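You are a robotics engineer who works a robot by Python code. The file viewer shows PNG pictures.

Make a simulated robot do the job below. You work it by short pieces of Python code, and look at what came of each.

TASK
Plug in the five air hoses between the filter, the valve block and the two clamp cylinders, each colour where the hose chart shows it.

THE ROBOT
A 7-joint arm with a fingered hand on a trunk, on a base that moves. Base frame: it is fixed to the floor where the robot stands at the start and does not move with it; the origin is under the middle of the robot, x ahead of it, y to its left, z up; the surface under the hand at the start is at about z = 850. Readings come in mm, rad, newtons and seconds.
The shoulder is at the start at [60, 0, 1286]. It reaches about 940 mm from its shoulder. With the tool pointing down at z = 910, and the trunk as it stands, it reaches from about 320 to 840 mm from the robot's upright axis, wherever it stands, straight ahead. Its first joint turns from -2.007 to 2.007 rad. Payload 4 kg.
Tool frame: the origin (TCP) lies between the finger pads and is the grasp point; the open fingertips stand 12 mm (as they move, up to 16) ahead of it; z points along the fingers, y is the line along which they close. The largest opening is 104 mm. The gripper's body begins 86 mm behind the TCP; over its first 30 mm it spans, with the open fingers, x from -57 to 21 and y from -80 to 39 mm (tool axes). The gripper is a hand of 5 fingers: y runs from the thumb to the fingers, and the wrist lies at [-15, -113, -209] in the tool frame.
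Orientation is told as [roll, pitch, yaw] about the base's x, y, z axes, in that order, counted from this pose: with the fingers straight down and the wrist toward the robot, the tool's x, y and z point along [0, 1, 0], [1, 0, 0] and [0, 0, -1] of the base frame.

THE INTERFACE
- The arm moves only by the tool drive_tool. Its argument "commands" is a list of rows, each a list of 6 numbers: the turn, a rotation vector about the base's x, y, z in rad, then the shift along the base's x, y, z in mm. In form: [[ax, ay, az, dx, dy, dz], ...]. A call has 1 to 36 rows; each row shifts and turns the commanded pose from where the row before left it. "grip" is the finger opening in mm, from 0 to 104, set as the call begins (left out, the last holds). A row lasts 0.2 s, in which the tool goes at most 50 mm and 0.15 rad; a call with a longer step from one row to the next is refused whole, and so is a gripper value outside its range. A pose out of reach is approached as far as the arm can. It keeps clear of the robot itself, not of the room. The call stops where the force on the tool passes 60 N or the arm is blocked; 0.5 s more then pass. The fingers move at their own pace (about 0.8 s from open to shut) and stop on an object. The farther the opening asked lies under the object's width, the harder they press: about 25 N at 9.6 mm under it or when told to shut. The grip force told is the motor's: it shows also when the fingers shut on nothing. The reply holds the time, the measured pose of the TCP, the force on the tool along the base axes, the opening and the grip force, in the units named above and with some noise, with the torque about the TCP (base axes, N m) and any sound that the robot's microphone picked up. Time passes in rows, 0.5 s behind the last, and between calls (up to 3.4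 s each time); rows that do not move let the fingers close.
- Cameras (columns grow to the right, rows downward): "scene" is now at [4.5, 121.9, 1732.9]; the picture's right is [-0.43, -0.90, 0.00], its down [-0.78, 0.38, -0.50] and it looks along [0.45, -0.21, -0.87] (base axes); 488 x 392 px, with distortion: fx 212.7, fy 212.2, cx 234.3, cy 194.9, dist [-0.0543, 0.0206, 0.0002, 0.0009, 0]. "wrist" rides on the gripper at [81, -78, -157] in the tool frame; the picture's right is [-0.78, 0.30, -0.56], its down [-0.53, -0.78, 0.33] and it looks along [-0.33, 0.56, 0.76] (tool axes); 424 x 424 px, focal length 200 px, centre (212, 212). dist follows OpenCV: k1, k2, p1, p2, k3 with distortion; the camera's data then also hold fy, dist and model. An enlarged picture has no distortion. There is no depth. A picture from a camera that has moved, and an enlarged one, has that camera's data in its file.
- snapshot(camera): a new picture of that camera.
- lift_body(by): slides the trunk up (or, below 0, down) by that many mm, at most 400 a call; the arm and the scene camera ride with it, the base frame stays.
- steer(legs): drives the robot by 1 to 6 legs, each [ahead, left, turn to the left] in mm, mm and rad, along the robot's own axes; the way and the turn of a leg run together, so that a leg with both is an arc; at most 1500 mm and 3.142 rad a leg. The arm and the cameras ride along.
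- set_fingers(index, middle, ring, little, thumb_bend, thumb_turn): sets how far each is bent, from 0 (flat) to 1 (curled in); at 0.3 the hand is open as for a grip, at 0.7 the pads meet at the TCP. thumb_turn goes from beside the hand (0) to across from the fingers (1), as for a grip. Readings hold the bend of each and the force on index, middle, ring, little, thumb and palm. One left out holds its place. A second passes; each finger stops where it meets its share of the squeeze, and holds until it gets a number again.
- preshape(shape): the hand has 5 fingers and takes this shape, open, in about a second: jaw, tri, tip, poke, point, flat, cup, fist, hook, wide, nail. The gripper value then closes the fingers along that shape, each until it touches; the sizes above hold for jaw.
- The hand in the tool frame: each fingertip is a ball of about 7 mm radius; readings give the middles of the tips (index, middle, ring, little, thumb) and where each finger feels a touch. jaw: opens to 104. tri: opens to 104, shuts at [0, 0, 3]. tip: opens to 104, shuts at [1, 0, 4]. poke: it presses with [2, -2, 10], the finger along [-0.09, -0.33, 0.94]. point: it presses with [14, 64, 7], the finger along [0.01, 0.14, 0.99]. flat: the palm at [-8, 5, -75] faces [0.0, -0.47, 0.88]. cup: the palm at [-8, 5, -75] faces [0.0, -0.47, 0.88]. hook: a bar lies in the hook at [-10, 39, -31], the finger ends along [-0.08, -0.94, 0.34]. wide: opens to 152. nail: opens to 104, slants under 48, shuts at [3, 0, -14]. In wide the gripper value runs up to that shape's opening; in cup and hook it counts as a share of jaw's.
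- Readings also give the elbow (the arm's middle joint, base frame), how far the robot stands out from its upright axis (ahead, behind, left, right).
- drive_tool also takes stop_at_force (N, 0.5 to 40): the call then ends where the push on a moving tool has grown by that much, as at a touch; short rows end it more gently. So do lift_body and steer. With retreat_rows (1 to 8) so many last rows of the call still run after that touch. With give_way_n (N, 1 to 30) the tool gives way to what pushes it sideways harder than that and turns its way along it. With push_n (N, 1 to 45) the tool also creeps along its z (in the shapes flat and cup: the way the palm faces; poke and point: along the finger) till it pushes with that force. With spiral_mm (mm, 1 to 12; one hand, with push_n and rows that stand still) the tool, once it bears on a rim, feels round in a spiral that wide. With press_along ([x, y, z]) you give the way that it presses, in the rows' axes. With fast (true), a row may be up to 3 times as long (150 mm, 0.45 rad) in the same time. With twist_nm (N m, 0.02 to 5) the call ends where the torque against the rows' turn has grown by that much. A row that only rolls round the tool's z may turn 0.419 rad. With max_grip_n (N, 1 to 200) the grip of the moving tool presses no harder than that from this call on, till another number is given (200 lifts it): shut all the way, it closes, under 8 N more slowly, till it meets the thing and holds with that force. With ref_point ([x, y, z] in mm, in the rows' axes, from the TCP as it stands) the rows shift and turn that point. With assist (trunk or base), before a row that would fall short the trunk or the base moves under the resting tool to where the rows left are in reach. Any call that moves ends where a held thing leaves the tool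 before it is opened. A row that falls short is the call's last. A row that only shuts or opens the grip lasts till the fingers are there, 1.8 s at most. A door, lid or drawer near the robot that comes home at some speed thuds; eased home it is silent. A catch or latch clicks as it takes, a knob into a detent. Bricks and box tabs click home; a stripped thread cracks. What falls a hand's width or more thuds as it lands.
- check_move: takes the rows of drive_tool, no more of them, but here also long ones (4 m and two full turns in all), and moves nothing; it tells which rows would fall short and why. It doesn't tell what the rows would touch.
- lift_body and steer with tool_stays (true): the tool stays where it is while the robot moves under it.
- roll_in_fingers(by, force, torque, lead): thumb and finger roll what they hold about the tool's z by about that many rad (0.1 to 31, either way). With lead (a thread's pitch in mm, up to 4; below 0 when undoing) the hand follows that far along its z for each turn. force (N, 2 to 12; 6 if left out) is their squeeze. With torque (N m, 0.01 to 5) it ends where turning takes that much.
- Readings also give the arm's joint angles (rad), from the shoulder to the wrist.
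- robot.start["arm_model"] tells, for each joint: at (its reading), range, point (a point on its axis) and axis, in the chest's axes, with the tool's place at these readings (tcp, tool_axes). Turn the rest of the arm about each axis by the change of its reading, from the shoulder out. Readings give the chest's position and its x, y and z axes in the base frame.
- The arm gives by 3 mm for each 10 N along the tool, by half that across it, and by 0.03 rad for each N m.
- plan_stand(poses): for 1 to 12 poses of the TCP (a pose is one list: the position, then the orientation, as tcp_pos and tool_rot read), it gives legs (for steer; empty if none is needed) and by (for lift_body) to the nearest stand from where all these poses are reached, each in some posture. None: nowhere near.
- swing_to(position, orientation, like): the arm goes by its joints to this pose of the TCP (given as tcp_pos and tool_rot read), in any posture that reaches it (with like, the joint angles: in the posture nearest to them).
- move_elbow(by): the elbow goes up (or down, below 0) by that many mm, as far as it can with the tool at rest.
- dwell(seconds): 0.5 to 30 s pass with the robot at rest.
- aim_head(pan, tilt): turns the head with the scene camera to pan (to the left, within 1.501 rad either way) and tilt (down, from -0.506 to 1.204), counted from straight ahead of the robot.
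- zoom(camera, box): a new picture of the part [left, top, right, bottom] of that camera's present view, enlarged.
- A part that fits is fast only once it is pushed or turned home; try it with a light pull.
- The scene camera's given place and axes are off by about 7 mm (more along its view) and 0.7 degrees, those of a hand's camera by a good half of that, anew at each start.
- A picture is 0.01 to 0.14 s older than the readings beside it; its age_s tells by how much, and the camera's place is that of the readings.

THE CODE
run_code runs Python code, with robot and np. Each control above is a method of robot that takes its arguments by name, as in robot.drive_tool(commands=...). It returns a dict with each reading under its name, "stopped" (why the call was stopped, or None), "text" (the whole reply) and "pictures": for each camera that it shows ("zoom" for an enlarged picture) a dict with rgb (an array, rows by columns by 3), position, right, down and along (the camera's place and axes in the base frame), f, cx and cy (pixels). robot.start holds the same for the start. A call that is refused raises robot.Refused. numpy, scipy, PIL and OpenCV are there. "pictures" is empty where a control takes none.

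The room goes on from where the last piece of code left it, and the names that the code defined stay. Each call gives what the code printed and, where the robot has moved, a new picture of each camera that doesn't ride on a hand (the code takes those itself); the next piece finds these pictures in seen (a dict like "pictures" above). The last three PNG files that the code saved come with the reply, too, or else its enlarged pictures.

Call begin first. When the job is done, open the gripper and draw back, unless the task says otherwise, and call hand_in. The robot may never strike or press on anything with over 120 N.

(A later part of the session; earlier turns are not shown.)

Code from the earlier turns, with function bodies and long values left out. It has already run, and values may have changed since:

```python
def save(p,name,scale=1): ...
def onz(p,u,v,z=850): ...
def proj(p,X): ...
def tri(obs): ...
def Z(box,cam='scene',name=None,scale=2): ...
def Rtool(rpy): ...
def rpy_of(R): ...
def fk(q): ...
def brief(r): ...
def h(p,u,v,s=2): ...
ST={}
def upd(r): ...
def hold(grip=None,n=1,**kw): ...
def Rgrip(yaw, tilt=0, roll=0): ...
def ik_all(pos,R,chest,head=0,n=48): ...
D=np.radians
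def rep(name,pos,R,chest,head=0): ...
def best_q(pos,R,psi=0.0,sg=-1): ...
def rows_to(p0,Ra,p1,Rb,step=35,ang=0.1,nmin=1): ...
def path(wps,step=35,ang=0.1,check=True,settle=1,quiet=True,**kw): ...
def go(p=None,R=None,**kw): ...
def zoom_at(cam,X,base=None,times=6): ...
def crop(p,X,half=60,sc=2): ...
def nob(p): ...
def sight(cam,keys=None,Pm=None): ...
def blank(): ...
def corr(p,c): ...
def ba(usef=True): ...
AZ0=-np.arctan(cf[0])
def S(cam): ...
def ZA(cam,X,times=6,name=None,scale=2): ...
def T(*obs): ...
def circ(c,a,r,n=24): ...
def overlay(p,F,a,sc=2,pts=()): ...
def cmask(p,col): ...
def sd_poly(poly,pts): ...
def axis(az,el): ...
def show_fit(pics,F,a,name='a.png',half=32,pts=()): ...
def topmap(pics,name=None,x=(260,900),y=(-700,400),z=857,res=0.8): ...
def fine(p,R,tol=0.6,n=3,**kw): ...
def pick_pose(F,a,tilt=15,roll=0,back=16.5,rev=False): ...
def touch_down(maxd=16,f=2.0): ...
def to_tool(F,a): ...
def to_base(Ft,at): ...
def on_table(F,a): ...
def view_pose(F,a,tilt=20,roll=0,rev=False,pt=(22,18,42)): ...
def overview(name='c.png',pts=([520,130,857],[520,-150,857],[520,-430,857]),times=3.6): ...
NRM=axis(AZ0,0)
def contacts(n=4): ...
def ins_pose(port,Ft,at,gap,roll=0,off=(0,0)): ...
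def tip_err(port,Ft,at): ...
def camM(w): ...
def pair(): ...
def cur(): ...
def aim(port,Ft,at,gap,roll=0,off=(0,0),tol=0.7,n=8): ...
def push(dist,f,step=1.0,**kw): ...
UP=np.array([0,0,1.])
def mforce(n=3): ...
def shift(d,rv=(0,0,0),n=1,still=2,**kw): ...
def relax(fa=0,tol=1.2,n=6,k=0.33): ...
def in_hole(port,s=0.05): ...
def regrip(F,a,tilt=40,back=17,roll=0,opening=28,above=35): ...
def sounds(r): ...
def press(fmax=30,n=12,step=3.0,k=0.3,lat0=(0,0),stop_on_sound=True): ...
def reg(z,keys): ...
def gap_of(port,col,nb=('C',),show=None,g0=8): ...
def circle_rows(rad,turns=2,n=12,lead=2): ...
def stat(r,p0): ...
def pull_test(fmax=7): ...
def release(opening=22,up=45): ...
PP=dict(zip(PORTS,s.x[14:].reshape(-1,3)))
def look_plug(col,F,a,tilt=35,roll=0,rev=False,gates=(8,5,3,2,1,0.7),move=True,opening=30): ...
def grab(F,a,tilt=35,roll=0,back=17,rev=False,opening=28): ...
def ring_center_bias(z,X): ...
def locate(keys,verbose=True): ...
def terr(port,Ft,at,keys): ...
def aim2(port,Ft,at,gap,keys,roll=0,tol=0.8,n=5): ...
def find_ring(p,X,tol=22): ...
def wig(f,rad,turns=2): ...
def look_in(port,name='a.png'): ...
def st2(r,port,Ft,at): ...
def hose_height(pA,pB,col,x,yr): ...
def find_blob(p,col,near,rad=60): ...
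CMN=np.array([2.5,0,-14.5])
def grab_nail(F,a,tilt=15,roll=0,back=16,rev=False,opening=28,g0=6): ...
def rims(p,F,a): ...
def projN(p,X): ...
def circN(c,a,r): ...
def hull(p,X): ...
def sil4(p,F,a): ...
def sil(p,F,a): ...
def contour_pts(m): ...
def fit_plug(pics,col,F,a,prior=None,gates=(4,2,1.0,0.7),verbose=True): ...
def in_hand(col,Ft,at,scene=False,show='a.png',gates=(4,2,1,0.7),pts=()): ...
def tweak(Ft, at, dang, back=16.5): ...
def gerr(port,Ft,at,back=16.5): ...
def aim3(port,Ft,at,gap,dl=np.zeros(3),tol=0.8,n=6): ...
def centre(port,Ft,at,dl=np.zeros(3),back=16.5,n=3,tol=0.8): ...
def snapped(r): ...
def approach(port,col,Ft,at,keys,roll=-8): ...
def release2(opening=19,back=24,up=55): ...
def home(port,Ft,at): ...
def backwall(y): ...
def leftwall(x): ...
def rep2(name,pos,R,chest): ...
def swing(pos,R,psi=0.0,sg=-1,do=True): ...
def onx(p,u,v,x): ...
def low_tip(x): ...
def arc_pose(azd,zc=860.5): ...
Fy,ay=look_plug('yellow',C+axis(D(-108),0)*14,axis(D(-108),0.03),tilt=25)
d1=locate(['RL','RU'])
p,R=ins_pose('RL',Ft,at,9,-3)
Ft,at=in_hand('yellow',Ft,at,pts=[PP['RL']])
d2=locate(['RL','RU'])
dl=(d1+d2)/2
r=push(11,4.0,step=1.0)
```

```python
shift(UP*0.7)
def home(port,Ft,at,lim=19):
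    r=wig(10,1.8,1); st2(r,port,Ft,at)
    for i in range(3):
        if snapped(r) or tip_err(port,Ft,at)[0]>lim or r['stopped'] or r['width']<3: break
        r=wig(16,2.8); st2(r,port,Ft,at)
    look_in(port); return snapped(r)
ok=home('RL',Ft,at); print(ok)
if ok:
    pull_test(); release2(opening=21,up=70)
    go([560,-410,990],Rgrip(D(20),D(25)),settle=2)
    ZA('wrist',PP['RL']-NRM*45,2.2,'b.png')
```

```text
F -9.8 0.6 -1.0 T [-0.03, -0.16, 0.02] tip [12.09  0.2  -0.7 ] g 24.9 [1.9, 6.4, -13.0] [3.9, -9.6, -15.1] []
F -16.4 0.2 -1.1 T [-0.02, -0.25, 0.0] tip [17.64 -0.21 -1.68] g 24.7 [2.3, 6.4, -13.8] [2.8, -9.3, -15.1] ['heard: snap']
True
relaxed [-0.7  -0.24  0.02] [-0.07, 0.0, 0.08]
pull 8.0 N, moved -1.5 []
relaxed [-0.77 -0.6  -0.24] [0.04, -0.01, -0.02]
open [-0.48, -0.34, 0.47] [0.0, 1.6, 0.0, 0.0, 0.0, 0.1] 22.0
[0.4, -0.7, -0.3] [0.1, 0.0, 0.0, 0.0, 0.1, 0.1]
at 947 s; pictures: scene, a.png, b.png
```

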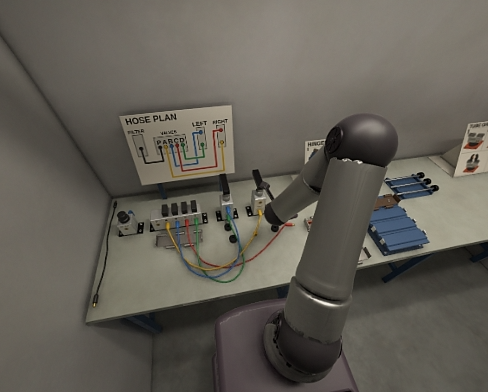

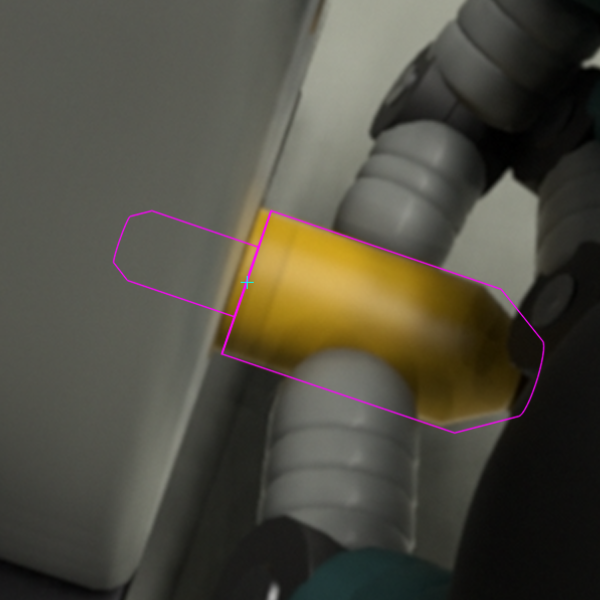

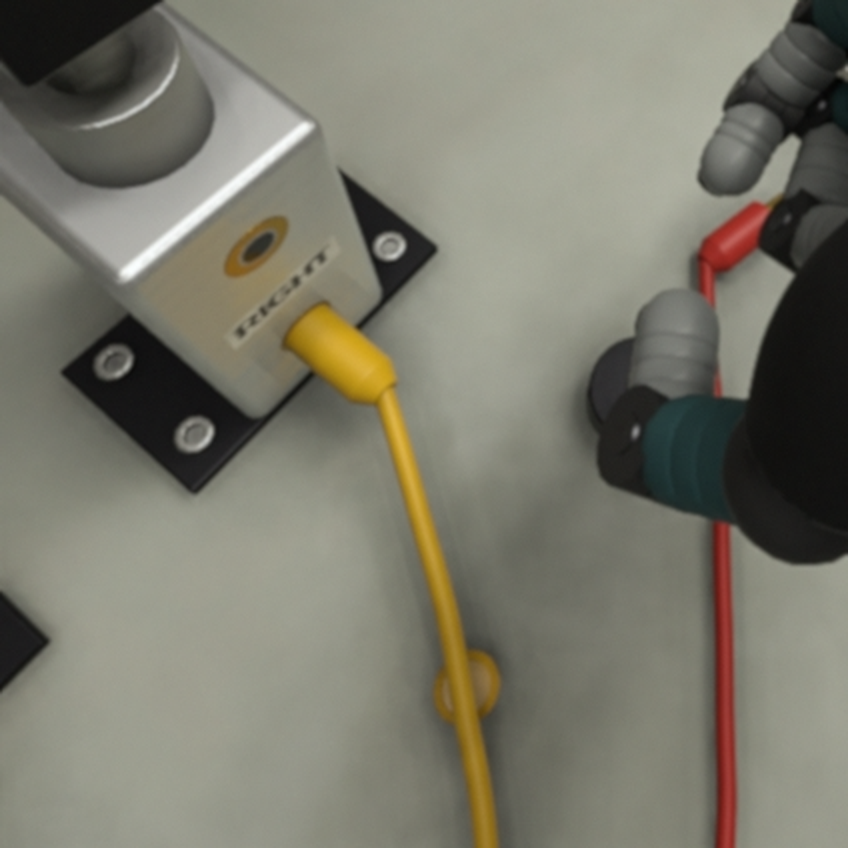

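```python
print(cur())
print(PP)
```

```text
(array([ 561.09, -409.53,  989.28]), array([[ 0.85,  0.35,  0.4 ],
       [ 0.32, -0.94,  0.15],
       [ 0.42, -0.  , -0.91]]))
{'F': array([619.19, 236.23, 905.28]), 'P': array([625.07, 100.62, 900.31]), 'A': array([626.55,  58.54, 900.35]), 'B': array([628.26,  16.6 , 900.44]), 'C': array([629.91, -25.46, 900.75]), 'D': array([631.77, -67.55, 901.  ]), 'LU': array([ 637.39, -213.07,  951.27]), 'LL': array([ 637.14, -213.06,  891.68]), 'RU': array([ 642.49, -361.95,  951.92]), 'RL': array([ 642.4 , -361.84,  892.45])}
at 947 s; pictures: none, as the robot has not moved
```

```python
M=overview('c.png')
save(S('wrist'),'a.png',2)
```

```text
at 947 s; pictures: c.png, a.png
```

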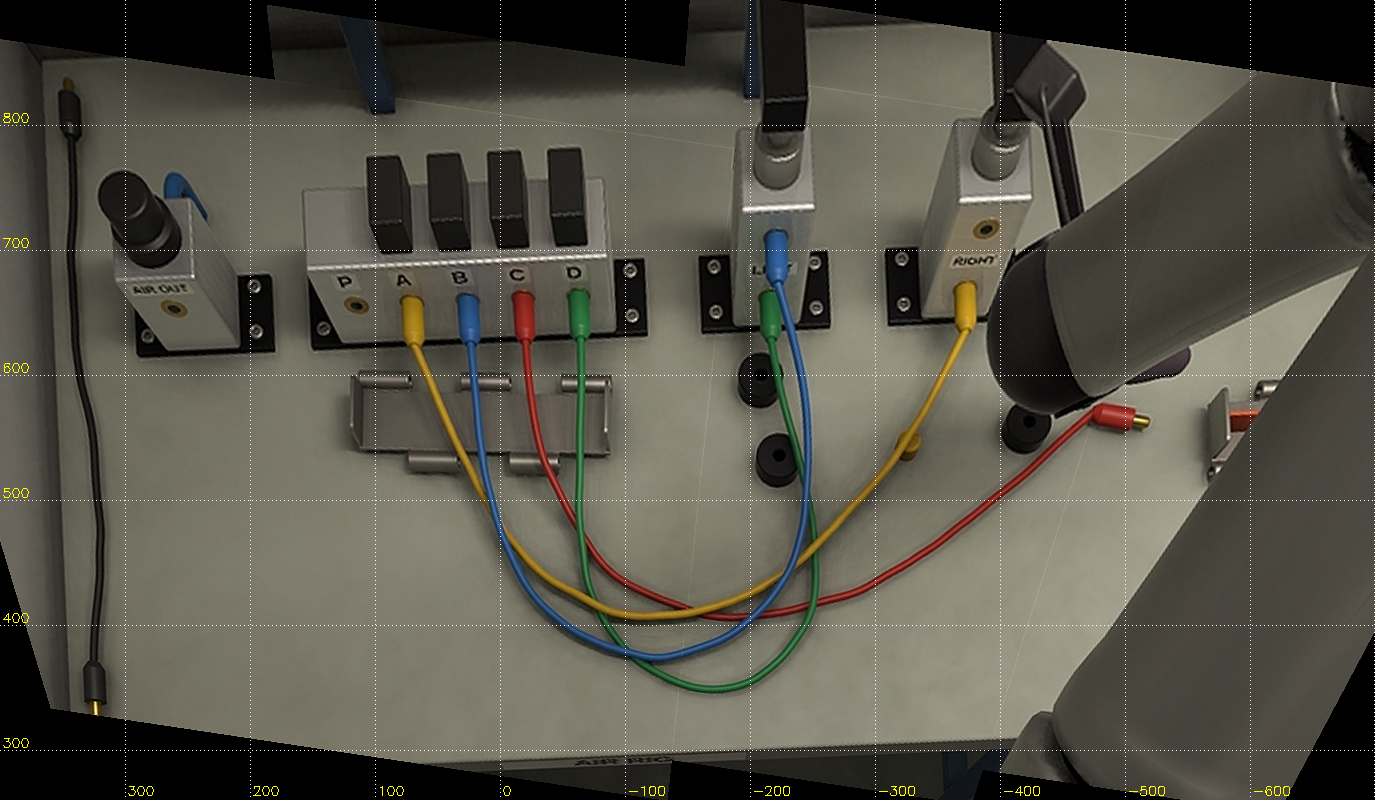

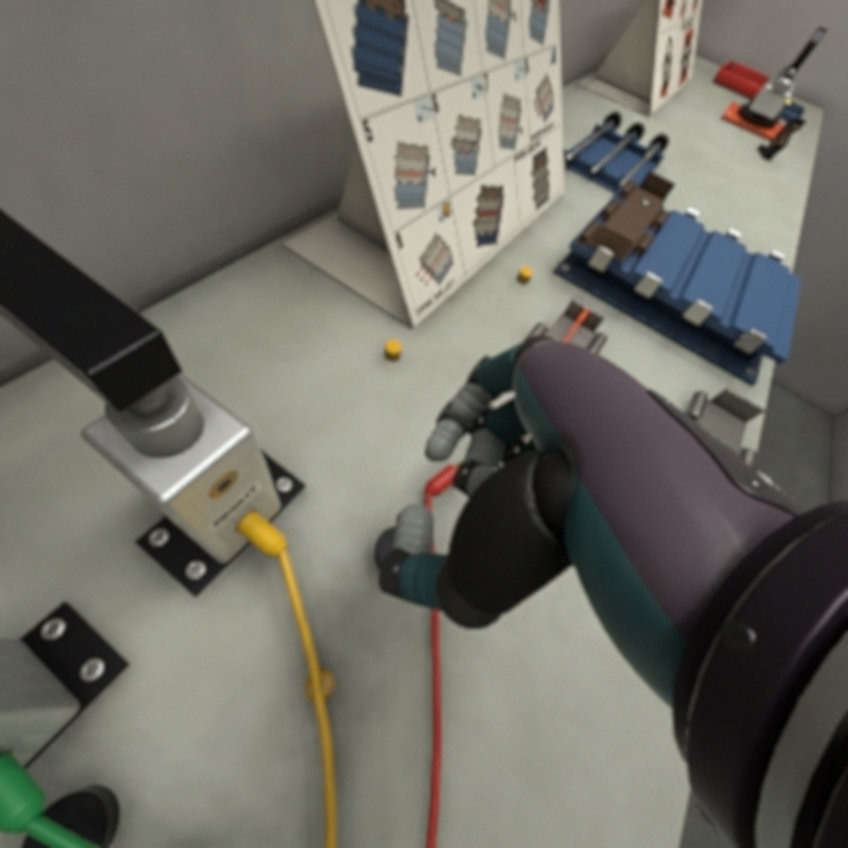

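```python
print(ST['fingertips'], CMN)
F=np.array([565,-506,859.]); a=axis(D(-98),0)
for tilt in (15,20,25):
    R=Rgrip(D(-98),D(tilt),0); G=F-a*16; p=G-R@CMN
    print(tilt,p,[np.round(p+R@np.array(t),0).tolist() for t in ST['fingertips']], 'wrist',np.round(p+R@[-15,-113,-209]),'cam',np.round(p+R@[81,-78,-157]))
vp,R=view_pose(F,a,25,0,False,pt=(14,18,50))
print(vp, best_q(vp,R,0.0,-1)[2:], ST['joint angles'], ST['elbow'] if 'elbow' in ST else ST.keys())
```

```text
[[1.5, 19.9, -14.6], [-9.2, -4.3, -46.7], [-24.5, -6.9, -56.3], [-35.2, -9.3, -62.3], [3.1, -20.3, -15.1]] [  2.5   0.  -14.5]
15 [ 567.04 -491.48  844.35] [[548.0, -486.0, 859.0], [574.0, -471.0, 887.0], [579.0, -455.0, 892.0], [583.0, -443.0, 895.0], [587.0, -493.0, 860.0]] wrist [ 688. -439. 1042.] cam [ 639. -540. 1017.]
20 [ 566.86 -492.74  844.52] [[548.0, -486.0, 859.0], [575.0, -469.0, 885.0], [580.0, -452.0, 889.0], [584.0, -440.0, 891.0], [587.0, -493.0, 860.0]] wrist [ 691. -424. 1036.] cam [ 641. -526. 1020.]
25 [ 566.69 -493.98  844.8 ] [[548.0, -486.0, 859.0], [575.0, -467.0, 883.0], [580.0, -449.0, 885.0], [584.0, -438.0, 886.0], [587.0, -493.0, 860.0]] wrist [ 693. -409. 1028.] cam [ 643. -512. 1021.]
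[ 589.34 -462.14  898.4 ] (array([ 0.13,  1.38, -0.  ,  0.87,  2.8 , -1.59,  0.27]), array([ 445.34, -341.51, 1300.74])) [0.421, 0.703, 0.328, 2.162, 0.922, -0.67, 0.115] [309.9, -390.3, 1499.9]
at 947 s; pictures: none, as the robot has not moved
```

```python
F=np.array([565,-506,859.]); a=axis(D(-98),0)
vp,R=view_pose(F,a,10,0,True,pt=(14,18,50)); print(vp, np.round(R,2))
p0,R0=cur()
rows=rows_to(p0,R0,vp+[0,0,60],R,35,0.1)
print(robot.check_move(commands=rows)['text'][:600])
r=go(vp+[0,0,60],R,step=25,grip=30); brief(r)
r=go(vp,R,step=15,settle=3); brief(r)
z=ZA('wrist',F-a*6,3.0,'b.png',1)
F0=find_blob(z,'red',None); print(F0)
F,a=fit_plug([z],'red',F0+a*13,a,prior=on_table,gates=(8,5,3,2,1,0.7)); show_fit([z],F,a,half=40)
```

```text
[ 545.86 -512.87  905.81] [[ 0.14  0.99  0.02]
 [ 0.98 -0.14  0.17]
 [ 0.17  0.   -0.98]]
every row is in reach
fingertips at the last pose, as now bent (base frame): [[564.0, -517.0, 979.0], [539.0, -530.0, 1009.0], [533.0, -547.0, 1015.0], [530.0, -558.0, 1019.0], [526.0, -510.0, 980.0]]
t:950.2 | stopped:None | tcp_pos:[545.3, -514.8, 966.0] | tool_rot:[0.175, -0.001, -0.144] | force:[0.3, 0.4, 0.5] | ft_torque:[-0.01, 0.02, -0.02] | width:29.2 | grip_force:0.1 | finger forces:[0.0, 0.1, 0.1, 0.1, 0.0, 0.1] | joint angles:[1.21, 0.939, 0.693, 1.885, -0.468, 0.021, -0.209] | elbow:[198.3, -561.8, 1437.7] | robot x, y, heading:[46.1, -294.1, -0.003] | chest position:[44.4, -298.2, 1233.8]
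  >> joints allow a turn about the tool's z of: [3.84, -3.142]
off by 4.3 0.002
t:951.9 | stopped:None | tcp_pos:[543.9, -511.1, 903.5] | tool_rot:[0.175, -0.001, -0.144] | force:[-0.5, 0.7, 0.3] | ft_torque:[-0.02, -0.01, 0.02] | width:29.2 | grip_force:0.0 | finger forces:[0.1, 0.0, 0.0, 0.1, 0.0, 0.0] | joint angles:[1.136, 1.079, 0.588, 1.843, -0.489, -0.098, -0.239] | elbow:[232.7, -578.6, 1401.3] | robot x, y, heading:[46.1, -294.1, -0.003] | chest position:[44.5, -298.3, 1233.8]
  >> mean force: [-0.28, -0.06, -0.35]
  >> joints allow a turn about the tool's z of: [3.84, -3.142]
t:951.9 | stopped:None | tcp_pos:[543.9, -511.1, 903.5] | tool_rot:[0.175, -0.001, -0.144] | force:[-0.5, 0.7, 0.3] | ft_torque:[-0.02, -0.01, 0.02] | width:29.2 | grip_force:0.0 | finger forces:[0.1, 0.0, 0.0, 0.1, 0.0, 0.0] | joint angles:[1.136, 1.079, 0.588, 1.843, -0.489, -0.098, -0.239] | elbow:[232.7, -578.6, 1401.3] | robot x, y, heading:[46.1, -294.1, -0.003] | chest position:[44.5, -298.3, 1233.8]
  >> mean force: [-0.28, -0.06, -0.35]
  >> joints allow a turn about the tool's z of: [3.84, -3.142]
[ 566.08 -487.91  858.5 ]
fit F [ 562.8 -503.5  858.9] az -101.4 el 1.7 n [109, 223] rms [0.3, 0.39]
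at 952 s; pictures: scene, b.png, a.png
```

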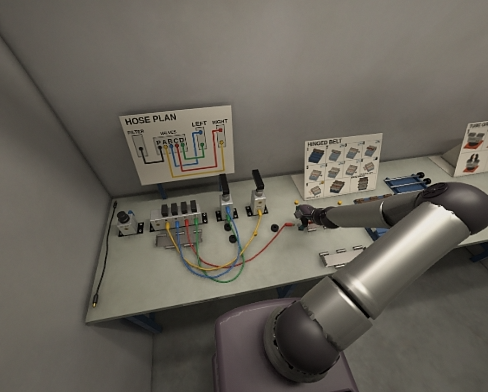

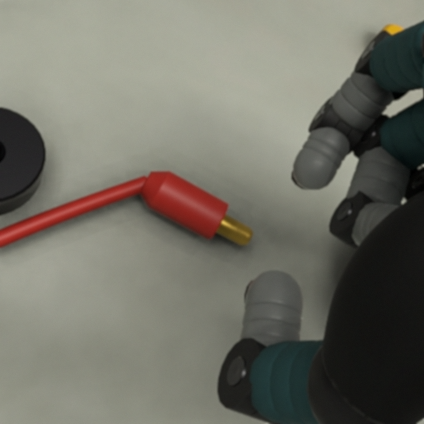

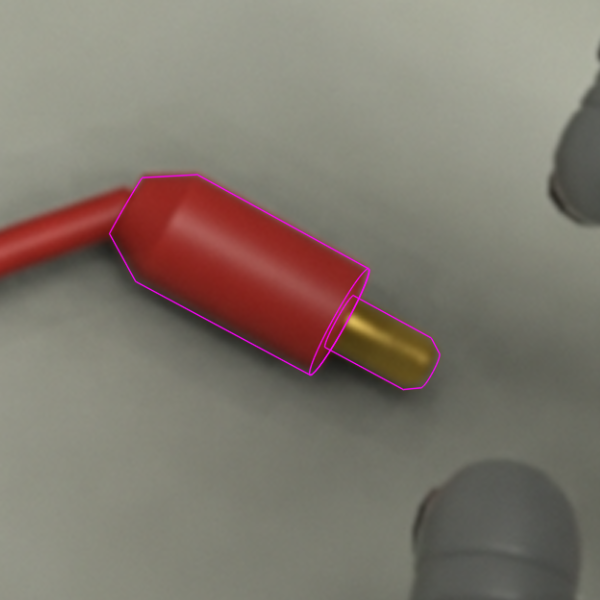

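```python
Ft,at=grab_nail(F,a,tilt=8,rev=True,opening=26,back=14)
r=hold(0,3,max_grip_n=14); print(r['width'],r['grip_force'])
z=ZA('wrist',to_base(Ft,at)[0],3.0,'b.png',1)
p,R=cur()
R1=Rgrip(D(140),D(8),0)
rows=rows_to(p,R,np.array([480,-478,865.]),R1,15,0.1)
print(robot.check_move(commands=rows)['text'][:600])
```

```text
touch z [566.6, -491.7, 844.8] mid z 858.6025415731509 [None, [-10.9, 0.2, -23.5], None, None, None] True
closed [564.2, -490.4, 841.8] 10.9 6.1 [[2.6, 7.6, -13.9], None, None, None, [2.8, -9.3, -14.8]] [2.3, 12.3, -13.9] [2.9, -13.8, -15.2]
lifted 10.7 6.0 [[2.6, 6.9, -14.6], None, None, None, [3.2, -9.9, -14.2]] None
9.3 13.5
every row is in reach
fingertips at the last pose, as now bent (base frame): [[487.0, -468.0, 878.0], [492.0, -490.0, 921.0], [504.0, -502.0, 925.0], [512.0, -512.0, 928.0], [471.0, -487.0, 880.0]]
at 962 s; pictures: scene, b.png
```

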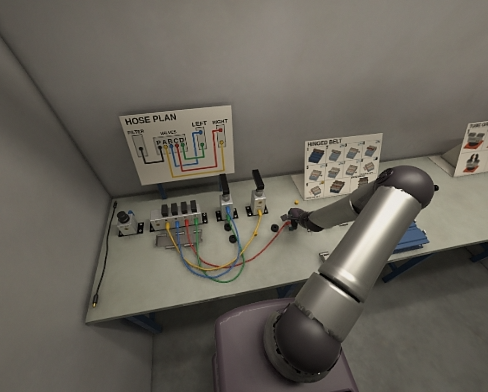

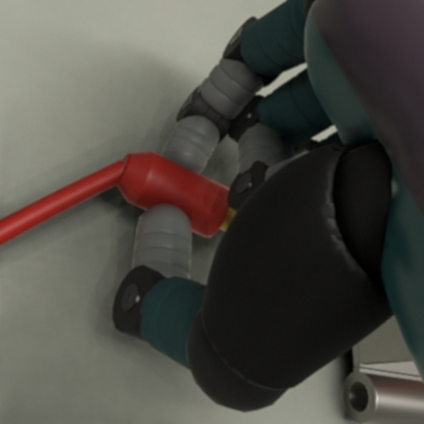

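```python
R1=Rgrip(D(143),D(8),0)
r=go(np.array([492,-478,860.]),R1,step=10,ang=0.08,settle=2); brief(r)
r=upd(robot.drive_tool(commands=[[0,0,0,0,0,-1.5]]*14,stop_at_force=2.0)); print(r['tcp_pos'],r['stopped'],r['width'])
Fd,ad=to_base(Ft,at); print(Fd,ad)
r=hold(28,4); p,R=cur(); r=go(p+[0,0,60],R,step=8,settle=2)
z=ZA('wrist',Fd,2.5,'b.png',1)
```

```text
t:965.9 | stopped:None | tcp_pos:[490.9, -477.2, 859.3] | tool_rot:[0.144, 0.001, 0.924] | force:[0.6, -0.5, 0.3] | ft_torque:[-0.01, 0.0, -0.01] | width:9.1 | grip_force:13.7 | finger forces:[12.4, 0.1, 0.1, 0.0, 12.4, 0.0] | joint angles:[1.417, 1.576, 1.072, 1.581, -0.824, 0.808, -1.176] | elbow:[157.1, -647.9, 1232.8] | robot x, y, heading:[46.1, -294.1, -0.003] | chest position:[44.3, -298.6, 1233.8]
  >> mean force: [-0.51, -0.14, 0.05]
  >> touch: [[3.4, 7.3, -14.1], -, -, -, [3.7, -9.4, -14.8]]
  >> joints allow a turn about the tool's z of: [4.887, -2.269]
[493.5, -476.7, 842.7] stopped in row 13: the force on the tool changed by as much as was asked; the commanded pose now lies on the row's line, as far along as the tool got 9.1
[ 503.63 -486.16  858.23] [ 0.8  -0.6  -0.01]
at 973 s; pictures: scene, b.png
```

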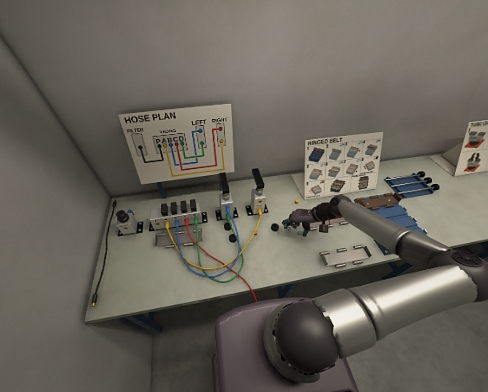

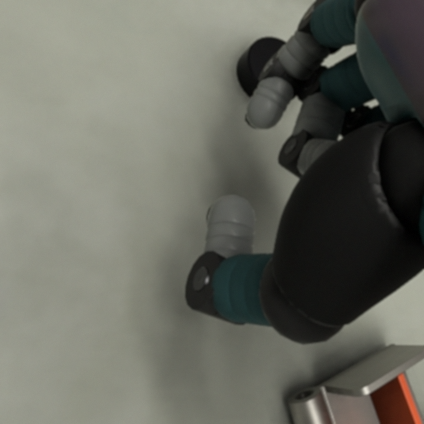

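```python
print(sounds(r), r['text'][-400:])
M=overview('c.png')
z=ZA('scene',[300,-280,850],3.0,'a.png',2)
save(S('wrist'),'b.png',2)
```

```text
[] 5, -0.773, 0.848, -1.131]
elbow: [148.7, -643.6, 1259.2]
joints allow a turn about the tool's z of: [5.061, -2.443]
trunk travel left (down, up): [-815.0, 175.0]
robot x, y, heading: [46.1, -294.1, -0.003]
stands out: [524.0, 276.0, 276.0, 409.0]
chest position: [43.9, -299.0, 1227.0]
chest axes: [[1.0, -0.0027, -0.0009], [0.0027, 1.0, 0.001], [0.0009, -0.001, 1.0]]
head pan, tilt: [-0.152, 0.852]
at 978 s; pictures: c.png, a.png, b.png
```

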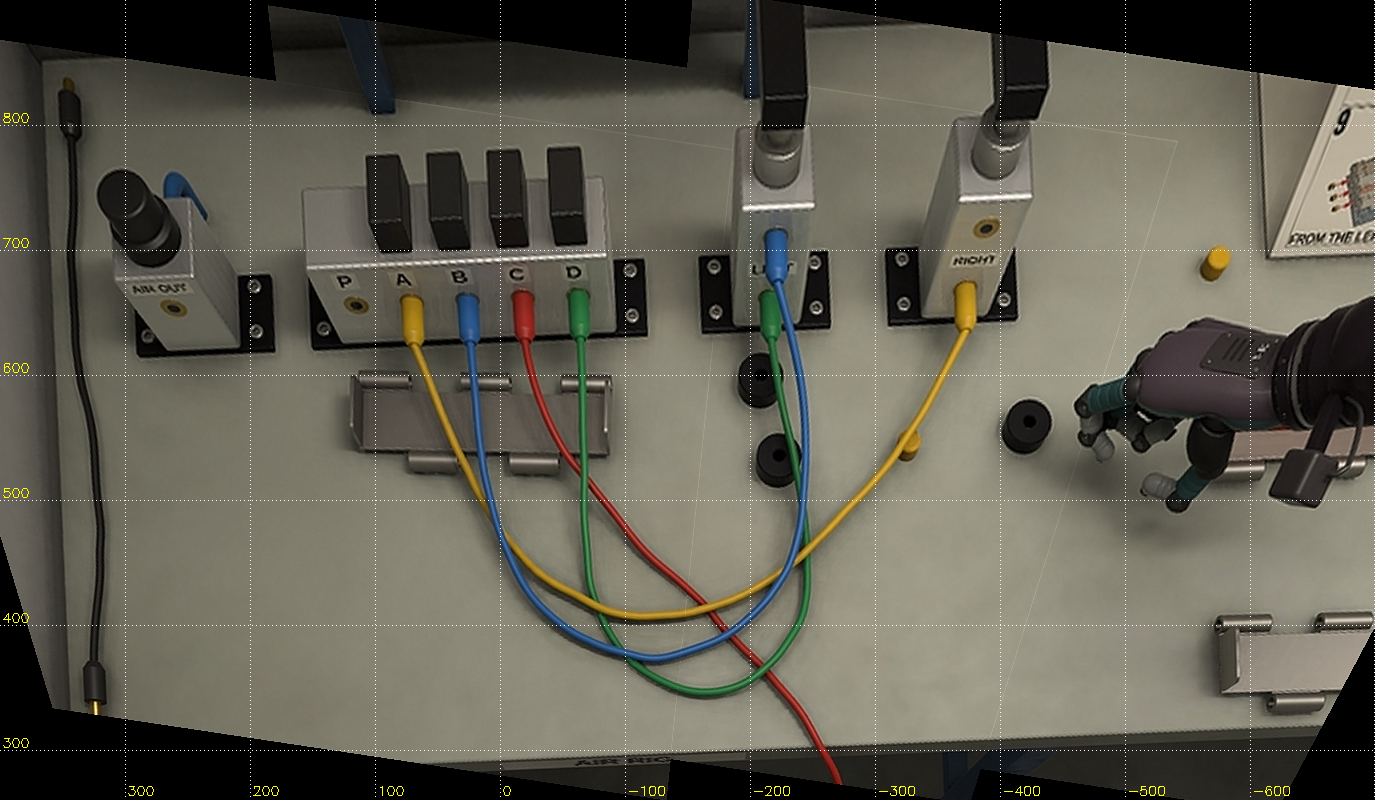

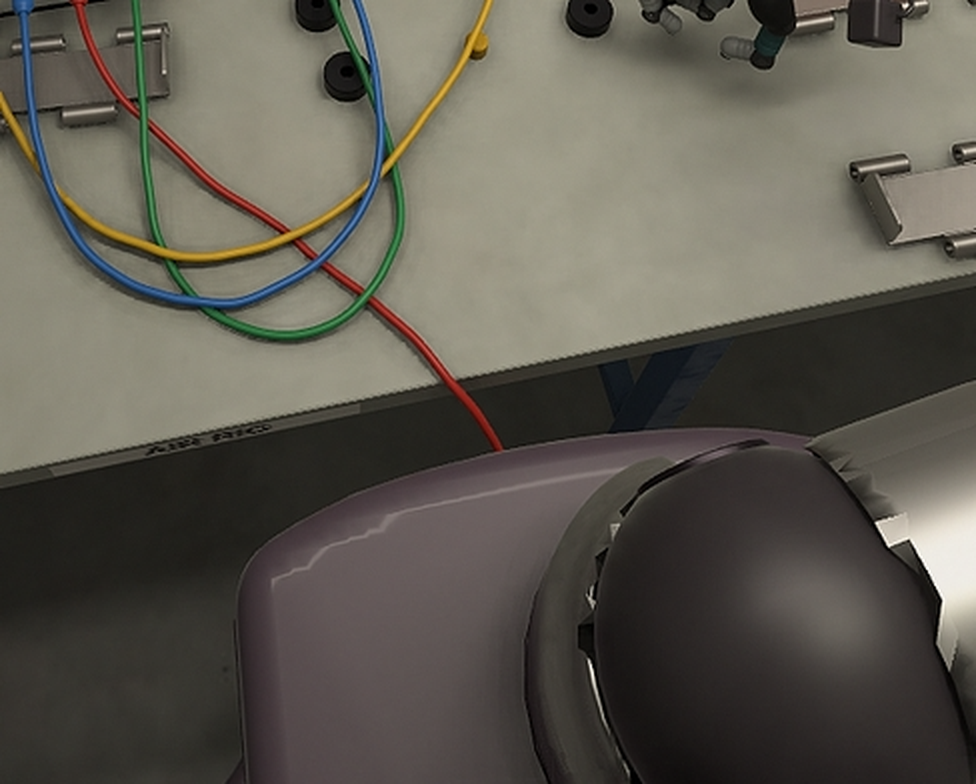

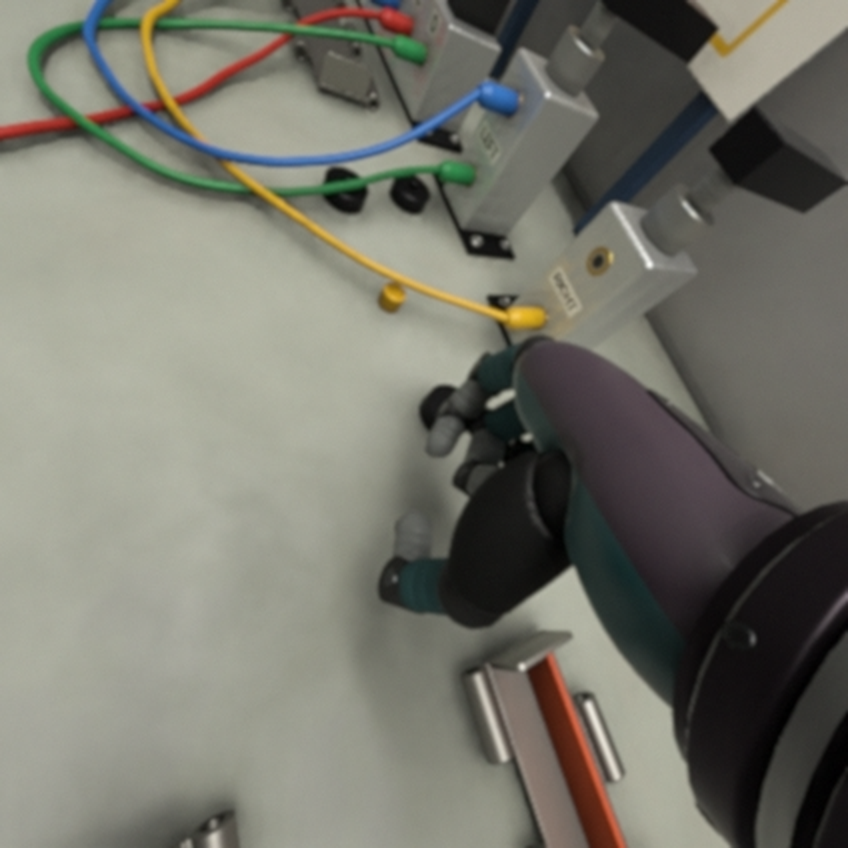

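```python
p,R=cur(); r=go(p+[0,0,110],R,step=25)
r=upd(robot.steer(legs=[[-130,0,0]])); brief(r)
r=upd(robot.aim_head(pan=0.0,tilt=1.05))
s=S('scene'); save(s,'b.png',2)
z=ZA('scene',[260,-280,750],3.0,'a.png',2)
```

```text
t:982.3 | stopped:None | tcp_pos:[359.7, -475.4, 1013.2] | tool_rot:[0.143, 0.0, 0.924] | force:[0.1, 0.6, -0.1] | ft_torque:[0.01, 0.02, -0.03] | width:28.3 | grip_force:0.1 | finger forces:[0.0, 0.1, 0.0, 0.0, 0.1, 0.0] | joint angles:[1.494, 1.276, 1.276, 1.709, -0.635, 0.965, -1.065] | elbow:[-3.3, -632.5, 1330.2] | robot x, y, heading:[-85.6, -297.8, -0.002] | chest position:[-86.7, -299.4, 1226.6]
at 983 s; pictures: scene, b.png, a.png
```

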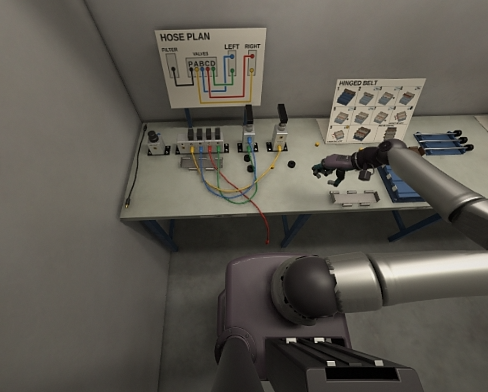

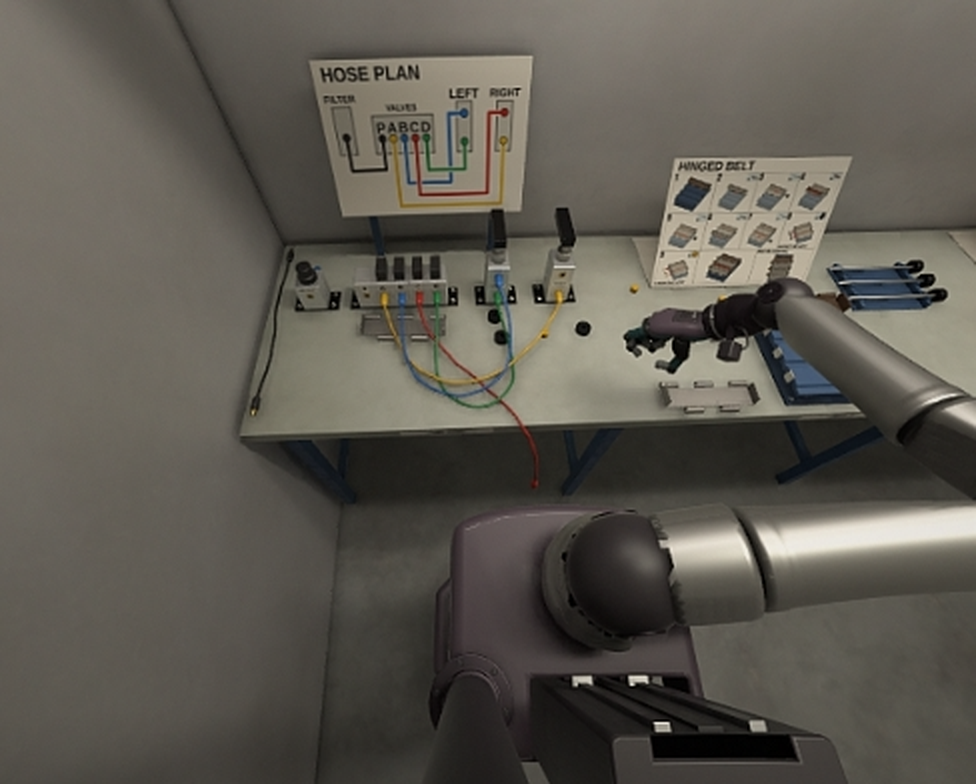

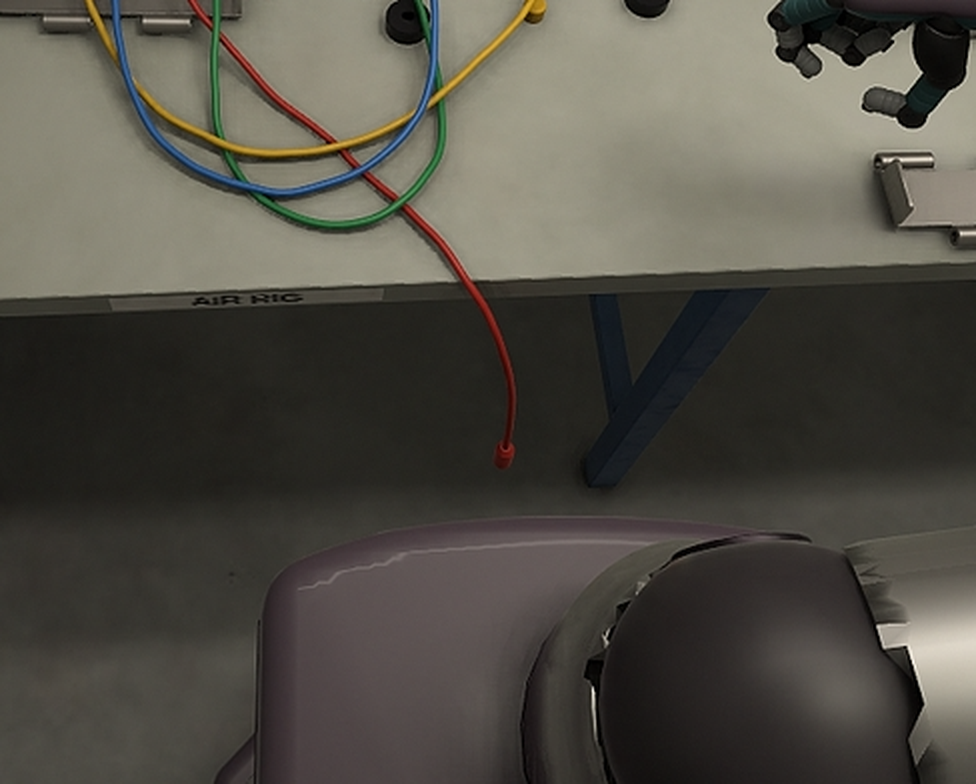

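```python
def ray(p,u,v):
    d=p['along']+p['right']*(u-p['cx'])/p['f']+p['down']*(v-p['cy'])/p.get('fy',p['f']); return p['position'],d/np.linalg.norm(d)
def tri_rays(rs):
    A=np.zeros((3,3)); b=np.zeros(3)
    for o,d in rs:
        M_=np.eye(3)-np.outer(d,d); A+=M_; b+=M_@o
    X=np.linalg.solve(A,b); return X,[float(np.linalg.norm(np.cross(X-o,d))) for o,d in rs]
r1=ray(z,504/2,456/2); print(r1)
for zz in (800,750,700,650,600,550): print(r1[0]+r1[1]*(zz-r1[0][2])/r1[1][2])
r=upd(robot.steer(legs=[[-200,0,0]])); brief(r)
r=upd(robot.aim_head(pan=0.0,tilt=0.95))
z2=ZA('scene',[200,-310,680],3.5,'a.png',2)
```

```text
(array([ -72.98, -144.23, 1676.83]), array([ 0.28, -0.15, -0.95]))
[ 189.93 -283.36  800.  ]
[ 204.93 -291.3   750.  ]
[ 219.92 -299.23  700.  ]
[ 234.91 -307.16  650.  ]
[ 249.91 -315.1   600.  ]
[ 264.9  -323.03  550.  ]
t:985.4 | stopped:None | tcp_pos:[164.0, -473.9, 1012.6] | tool_rot:[0.143, 0.0, 0.924] | force:[0.2, 0.0, -0.2] | ft_torque:[-0.01, -0.03, 0.04] | width:28.3 | grip_force:0.1 | finger forces:[0.0, 0.0, 0.1, 0.0, 0.0, 0.0] | joint angles:[1.494, 1.276, 1.276, 1.709, -0.635, 0.965, -1.065] | elbow:[-198.5, -630.2, 1329.9] | robot x, y, heading:[-284.7, -297.7, -0.003] | chest position:[-282.8, -298.4, 1226.8]
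at 986 s; pictures: scene, a.png
```

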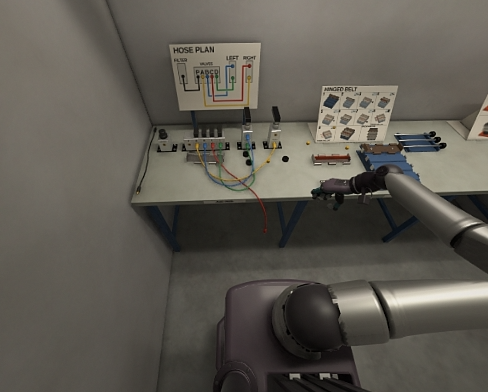

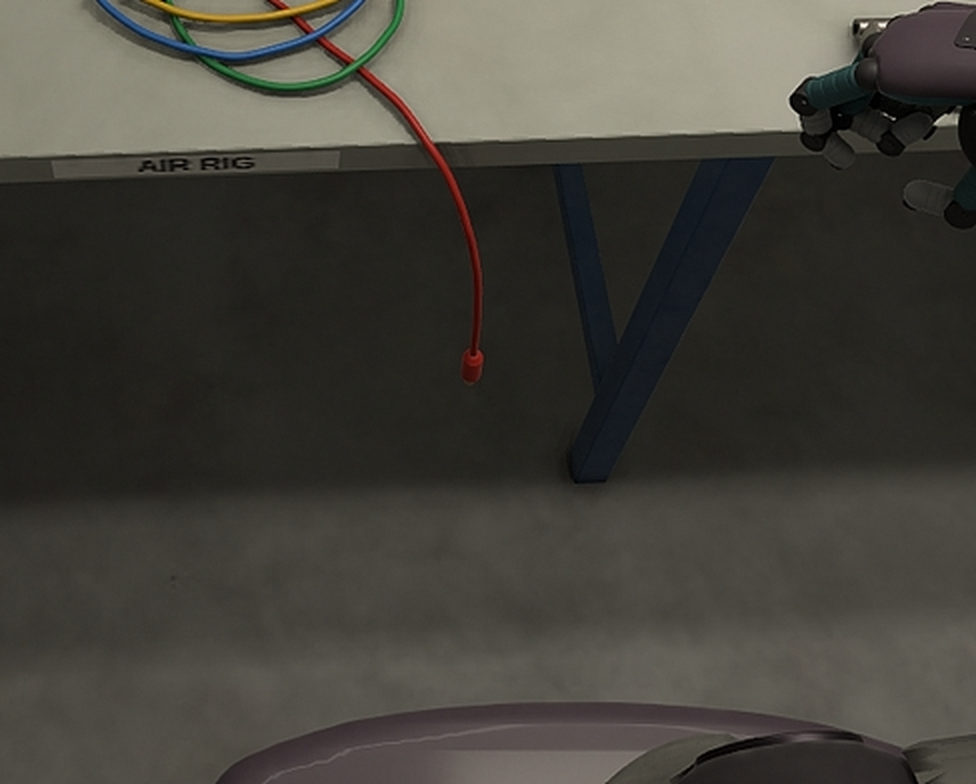

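```python
r2=ray(z2,472/2,367/2)
X,e=tri_rays([r1,r2]); print(X,e)
print(robot.start['arm_model'])
```

```text
[ 242.99 -311.44  623.07] [0.0053652910497497906, 0.005365291049734719]
{'at': [1.25297, 0.18361, 0.20944, 1.9518, 0.74421, 0.80931, -1.52577], 'range': [[-1.95477, 1.95477], [-0.31416, 2.70526], [-2.56563, 2.56563], [0.03491, 2.6529], [-2.86234, 2.86234], [-2.00713, 2.00713], [-3.00197, 3.00197]], 'point': [[59.4, 0.3, -99.9], [59.3, 0.3, 0.1], [65.3, -17.9, 103.4], [79.1, -60.3, 344.3], [128.6, -141.3, 284.8], [233.6, -313.5, 158.4], [275.8, -313.5, 102.6]], 'axis': [[0.0005, -0.0002, -1.0], [0.9499, 0.3126, 0.0004], [0.0566, -0.1732, 0.9833], [0.8652, 0.5, 0.0383], [0.4415, -0.7233, -0.531], [0.7975, 0.0451, 0.6016], [0.6022, -0.0002, -0.7983]], 'slides': [False, False, False, False, False, False, False], 'tcp': [347.2, -298.5, -50.7], 'tool_axes': [[0.0, 1.0, -0.0003], [1.0, 0.0, 0.0005], [0.0005, -0.0003, -1.0]]}
at 986 s; pictures: none, as the robot has not moved
```

```python
Xh=X.copy()
def opts(pos,R,chest,head=0):
    s=[x for x in ik_all(pos,R,np.array(chest,float),head,72) if x[2][1]>0 and x[1]>0.15]
    out={}
    for sg in (-1,1):
        t=[x for x in s if x[2][5]*sg>0]
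        if t:
            b=max(t,key=lambda x:min(x[1],0.6)-0.15*abs(x[0]))
            out[sg]=(round(b[0],2),round(b[1],2),np.round(b[2],2).tolist(),np.round(b[3]).tolist())
    return out
for chest in ([-285,-298,1227],[-285,-298,1050],[-350,-298,1050],[-350,-298,950]):
    print('chest',chest)
    for az,el,pos in [(-180,-90,Xh),(-160,-90,Xh),(-140,-90,Xh),(-150,-55,[170,-360,760]),(-125,-30,[190,-410,900]),(-90,-10,[230,-450,960]),(-45,0,[280,-450,980])]:
        R=Rgrip(D(az),D(25+el)); p=np.array(pos)-R@CMN
        print(az,el,np.round(p+R@[-15,-113,-209]),opts(p,R,chest))
```

```text
chest [-285, -298, 1227]
-180 -90 [  74. -424.  721.] {-1: (np.float64(0.0), np.float64(0.67), [0.4, 2.03, -0.0, 1.07, -1.11, -1.21, -1.26], [63.0, -420.0, 1071.0]), 1: (np.float64(0.0), np.float64(0.67), [0.4, 2.03, -0.0, 1.07, 2.04, 1.21, 1.88], [63.0, -420.0, 1071.0])}
-160 -90 [ 123. -475.  721.] {-1: (np.float64(0.0), np.float64(0.64), [0.47, 2.06, 0.0, 0.84, -1.6, -1.22, -1.04], [49.0, -438.0, 1061.0]), 1: (np.float64(0.0), np.float64(0.64), [0.47, 2.06, 0.0, 0.84, 1.54, 1.22, 2.1], [49.0, -438.0, 1061.0])}
-140 -90 [ 186. -507.  721.] {-1: (np.float64(0.0), np.float64(0.38), [0.47, 2.2, 0.0, 0.41, -1.99, -1.42, -0.78], [27.0, -426.0, 1022.0]), 1: (np.float64(0.0), np.float64(0.38), [0.47, 2.2, 0.0, 0.41, 1.15, 1.42, 2.36], [27.0, -426.0, 1022.0])}
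-150 -55 [ 155. -499.  937.] {-1: (np.float64(0.0), np.float64(0.69), [0.49, 1.43, 0.0, 1.47, -2.18, -0.93, -0.49], [81.0, -460.0, 1277.0]), 1: (np.float64(-0.44), np.float64(0.48), [0.2, 1.48, -0.36, 1.47, 1.36, 1.2, 2.52], [116.0, -366.0, 1259.0])}
-125 -30 [ 283. -474. 1095.] {-1: (np.float64(-0.61), np.float64(0.51), [-0.04, 1.27, -0.62, 1.31, -2.35, -1.48, -0.22], [108.0, -284.0, 1331.0]), 1: (np.float64(1.05), np.float64(0.55), [0.89, 1.46, 1.01, 1.31, -0.74, 1.45, -2.42], [-8.0, -569.0, 1265.0])}
-90 -10 [ 343. -383. 1143.] {-1: (np.float64(0.44), np.float64(0.39), [0.41, 1.18, 0.47, 1.18, 2.47, -1.59, 0.28], [72.0, -425.0, 1360.0]), 1: (np.float64(-1.13), np.float64(0.39), [-0.38, 1.46, -1.13, 1.18, 0.7, 1.6, 2.61], [97.0, -167.0, 1267.0])}
-45 0 [ 291. -301. 1149.] {-1: (np.float64(0.09), np.float64(0.64), [0.07, 1.0, 0.1, 1.46, 2.23, -1.16, -0.05], [67.0, -319.0, 1418.0]), 1: (np.float64(-0.87), np.float64(0.59), [-0.56, 1.25, -0.92, 1.46, 0.18, 0.92, 2.41], [56.0, -121.0, 1336.0])}
chest [-285, -298, 1050]
-180 -90 [  74. -424.  721.] {-1: (np.float64(0.0), np.float64(0.75), [0.4, 1.51, 0.0, 1.7, -1.07, -1.26, -1.36], [96.0, -434.0, 1070.0]), 1: (np.float64(0.0), np.float64(0.75), [0.4, 1.51, 0.0, 1.7, 2.07, 1.26, 1.78], [96.0, -434.0, 1070.0])}
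-160 -90 [ 123. -475.  721.] {-1: (np.float64(0.0), np.float64(0.78), [0.47, 1.52, 0.0, 1.5, -1.56, -1.22, -1.17], [86.0, -457.0, 1069.0]), 1: (np.float64(0.0), np.float64(0.78), [0.47, 1.52, 0.0, 1.5, 1.58, 1.22, 1.97], [86.0, -457.0, 1069.0])}
-140 -90 [ 186. -507.  721.] {-1: (np.float64(0.0), np.float64(0.67), [0.47, 1.56, -0.0, 1.25, -1.95, -1.34, -0.98], [86.0, -456.0, 1053.0]), 1: (np.float64(0.0), np.float64(0.67), [0.47, 1.56, -0.0, 1.25, 1.19, 1.34, 2.17], [86.0, -456.0, 1053.0])}
-150 -55 [ 155. -499.  937.] {-1: (np.float64(-0.09), np.float64(0.66), [0.4, 0.95, -0.1, 1.76, -2.2, -1.1, -0.35], [36.0, -410.0, 1254.0]), 1: (np.float64(1.13), np.float64(0.59), [1.27, 1.42, 1.09, 1.76, -0.54, 0.89, -2.41], [-124.0, -628.0, 1104.0])}
-125 -30 [ 283. -474. 1095.] {-1: (np.float64(-0.44), np.float64(0.28), [-0.02, 0.88, -0.58, 1.38, -2.58, -1.69, -0.08], [44.0, -292.0, 1273.0]), 1: (np.float64(0.61), np.float64(0.42), [0.8, 0.95, 0.78, 1.38, -0.24, 1.58, -2.58], [-27.0, -502.0, 1254.0])}
-90 -10 [ 343. -383. 1143.] {-1: (np.float64(0.26), np.float64(0.18), [0.34, 0.85, 0.35, 1.17, 2.65, -1.82, 0.11], [22.0, -385.0, 1281.0]), 1: (np.float64(-0.7), np.float64(0.26), [-0.29, 0.99, -0.86, 1.17, 0.21, 1.75, 2.73], [54.0, -214.0, 1243.0])}
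-45 0 [ 291. -301. 1149.] {-1: (np.float64(0.17), np.float64(0.56), [0.19, 0.68, 0.28, 1.44, 2.25, -1.44, -0.28], [-10.0, -339.0, 1323.0]), 1: (np.float64(-0.61), np.float64(0.59), [-0.53, 0.83, -0.86, 1.44, -0.17, 1.18, 2.41], [-2.0, -166.0, 1285.0])}
chest [-350, -298, 1050]
-180 -90 [  74. -424.  721.] {-1: (np.float64(0.0), np.float64(0.83), [0.34, 1.52, 0.0, 1.52, -1.06, -1.17, -1.2], [39.0, -413.0, 1069.0]), 1: (np.float64(0.0), np.float64(0.79), [0.34, 1.52, 0.0, 1.52, 2.08, 1.17, 1.94], [39.0, -413.0, 1069.0])}
-160 -90 [ 123. -475.  721.] {-1: (np.float64(0.0), np.float64(0.8), [0.41, 1.55, 0.0, 1.3, -1.56, -1.21, -0.99], [31.0, -436.0, 1057.0]), 1: (np.float64(0.0), np.float64(0.8), [0.41, 1.55, 0.0, 1.3, 1.58, 1.21, 2.15], [31.0, -436.0, 1057.0])}
-140 -90 [ 186. -507.  721.] {-1: (np.float64(0.0), np.float64(0.62), [0.41, 1.64, 0.0, 0.99, -1.94, -1.38, -0.79], [29.0, -438.0, 1026.0]), 1: (np.float64(0.0), np.float64(0.62), [0.41, 1.64, 0.0, 0.99, 1.2, 1.38, 2.35], [29.0, -438.0, 1026.0])}
-150 -55 [ 155. -499.  937.] {-1: (np.float64(-0.09), np.float64(0.65), [0.35, 1.03, -0.1, 1.54, -2.21, -1.16, -0.2], [-9.0, -402.0, 1230.0]), 1: (np.float64(1.22), np.float64(0.64), [1.14, 1.5, 1.16, 1.54, -0.58, 0.99, -2.36], [-145.0, -615.0, 1075.0])}
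-125 -30 [ 283. -474. 1095.] {-1: (np.float64(-0.35), np.float64(0.23), [0.09, 1.0, -0.42, 1.07, -2.61, -1.78, 0.07], [2.0, -324.0, 1240.0]), 1: (np.float64(0.44), np.float64(0.31), [0.55, 1.02, 0.52, 1.07, -0.09, 1.69, -2.68], [-38.0, -455.0, 1234.0])}
-90 -10 [ 343. -383. 1143.] {}
-45 0 [ 291. -301. 1149.] {-1: (np.float64(0.09), np.float64(0.52), [0.07, 0.84, 0.12, 1.14, 2.33, -1.49, -0.41], [-31.0, -315.0, 1285.0]), 1: (np.float64(-0.61), np.float64(0.6), [-0.38, 0.96, -0.76, 1.14, -0.16, 1.32, 2.4], [-25.0, -191.0, 1252.0])}
chest [-350, -298, 950]
-180 -90 [  74. -424.  721.] {-1: (np.float64(0.0), np.float64(0.86), [0.34, 1.23, 0.0, 1.75, -1.09, -1.15, -1.15], [21.0, -406.0, 1067.0]), 1: (np.float64(0.0), np.float64(0.81), [0.34, 1.23, 0.0, 1.75, 2.06, 1.15, 2.0], [21.0, -406.0, 1067.0])}
-160 -90 [ 123. -475.  721.] {-1: (np.float64(0.0), np.float64(0.8), [0.41, 1.28, 0.0, 1.53, -1.57, -1.21, -0.94], [17.0, -430.0, 1052.0]), 1: (np.float64(0.0), np.float64(0.8), [0.41, 1.28, 0.0, 1.53, 1.57, 1.21, 2.2], [17.0, -430.0, 1052.0])}
-140 -90 [ 186. -507.  721.] {-1: (np.float64(0.0), np.float64(0.62), [0.41, 1.36, 0.0, 1.24, -1.95, -1.39, -0.77], [23.0, -435.0, 1022.0]), 1: (np.float64(0.0), np.float64(0.62), [0.41, 1.36, 0.0, 1.24, 1.2, 1.39, 2.37], [23.0, -435.0, 1022.0])}
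-150 -55 [ 155. -499.  937.] {-1: (np.float64(-0.09), np.float64(0.59), [0.34, 0.81, -0.12, 1.59, -2.27, -1.28, -0.07], [-53.0, -381.0, 1193.0]), 1: (np.float64(1.05), np.float64(0.62), [1.14, 1.23, 1.17, 1.59, -0.31, 1.05, -2.38], [-154.0, -597.0, 1069.0])}
-125 -30 [ 283. -474. 1095.] {}
-90 -10 [ 343. -383. 1143.] {}
-45 0 [ 291. -301. 1149.] {-1: (np.float64(0.0), np.float64(0.38), [0.0, 0.74, 0.0, 1.0, 2.41, -1.63, -0.6], [-54.0, -299.0, 1208.0]), 1: (np.float64(-0.44), np.float64(0.48), [-0.28, 0.8, -0.59, 1.0, -0.35, 1.52, 2.36], [-49.0, -228.0, 1193.0])}
at 986 s; pictures: none, as the robot has not moved
```

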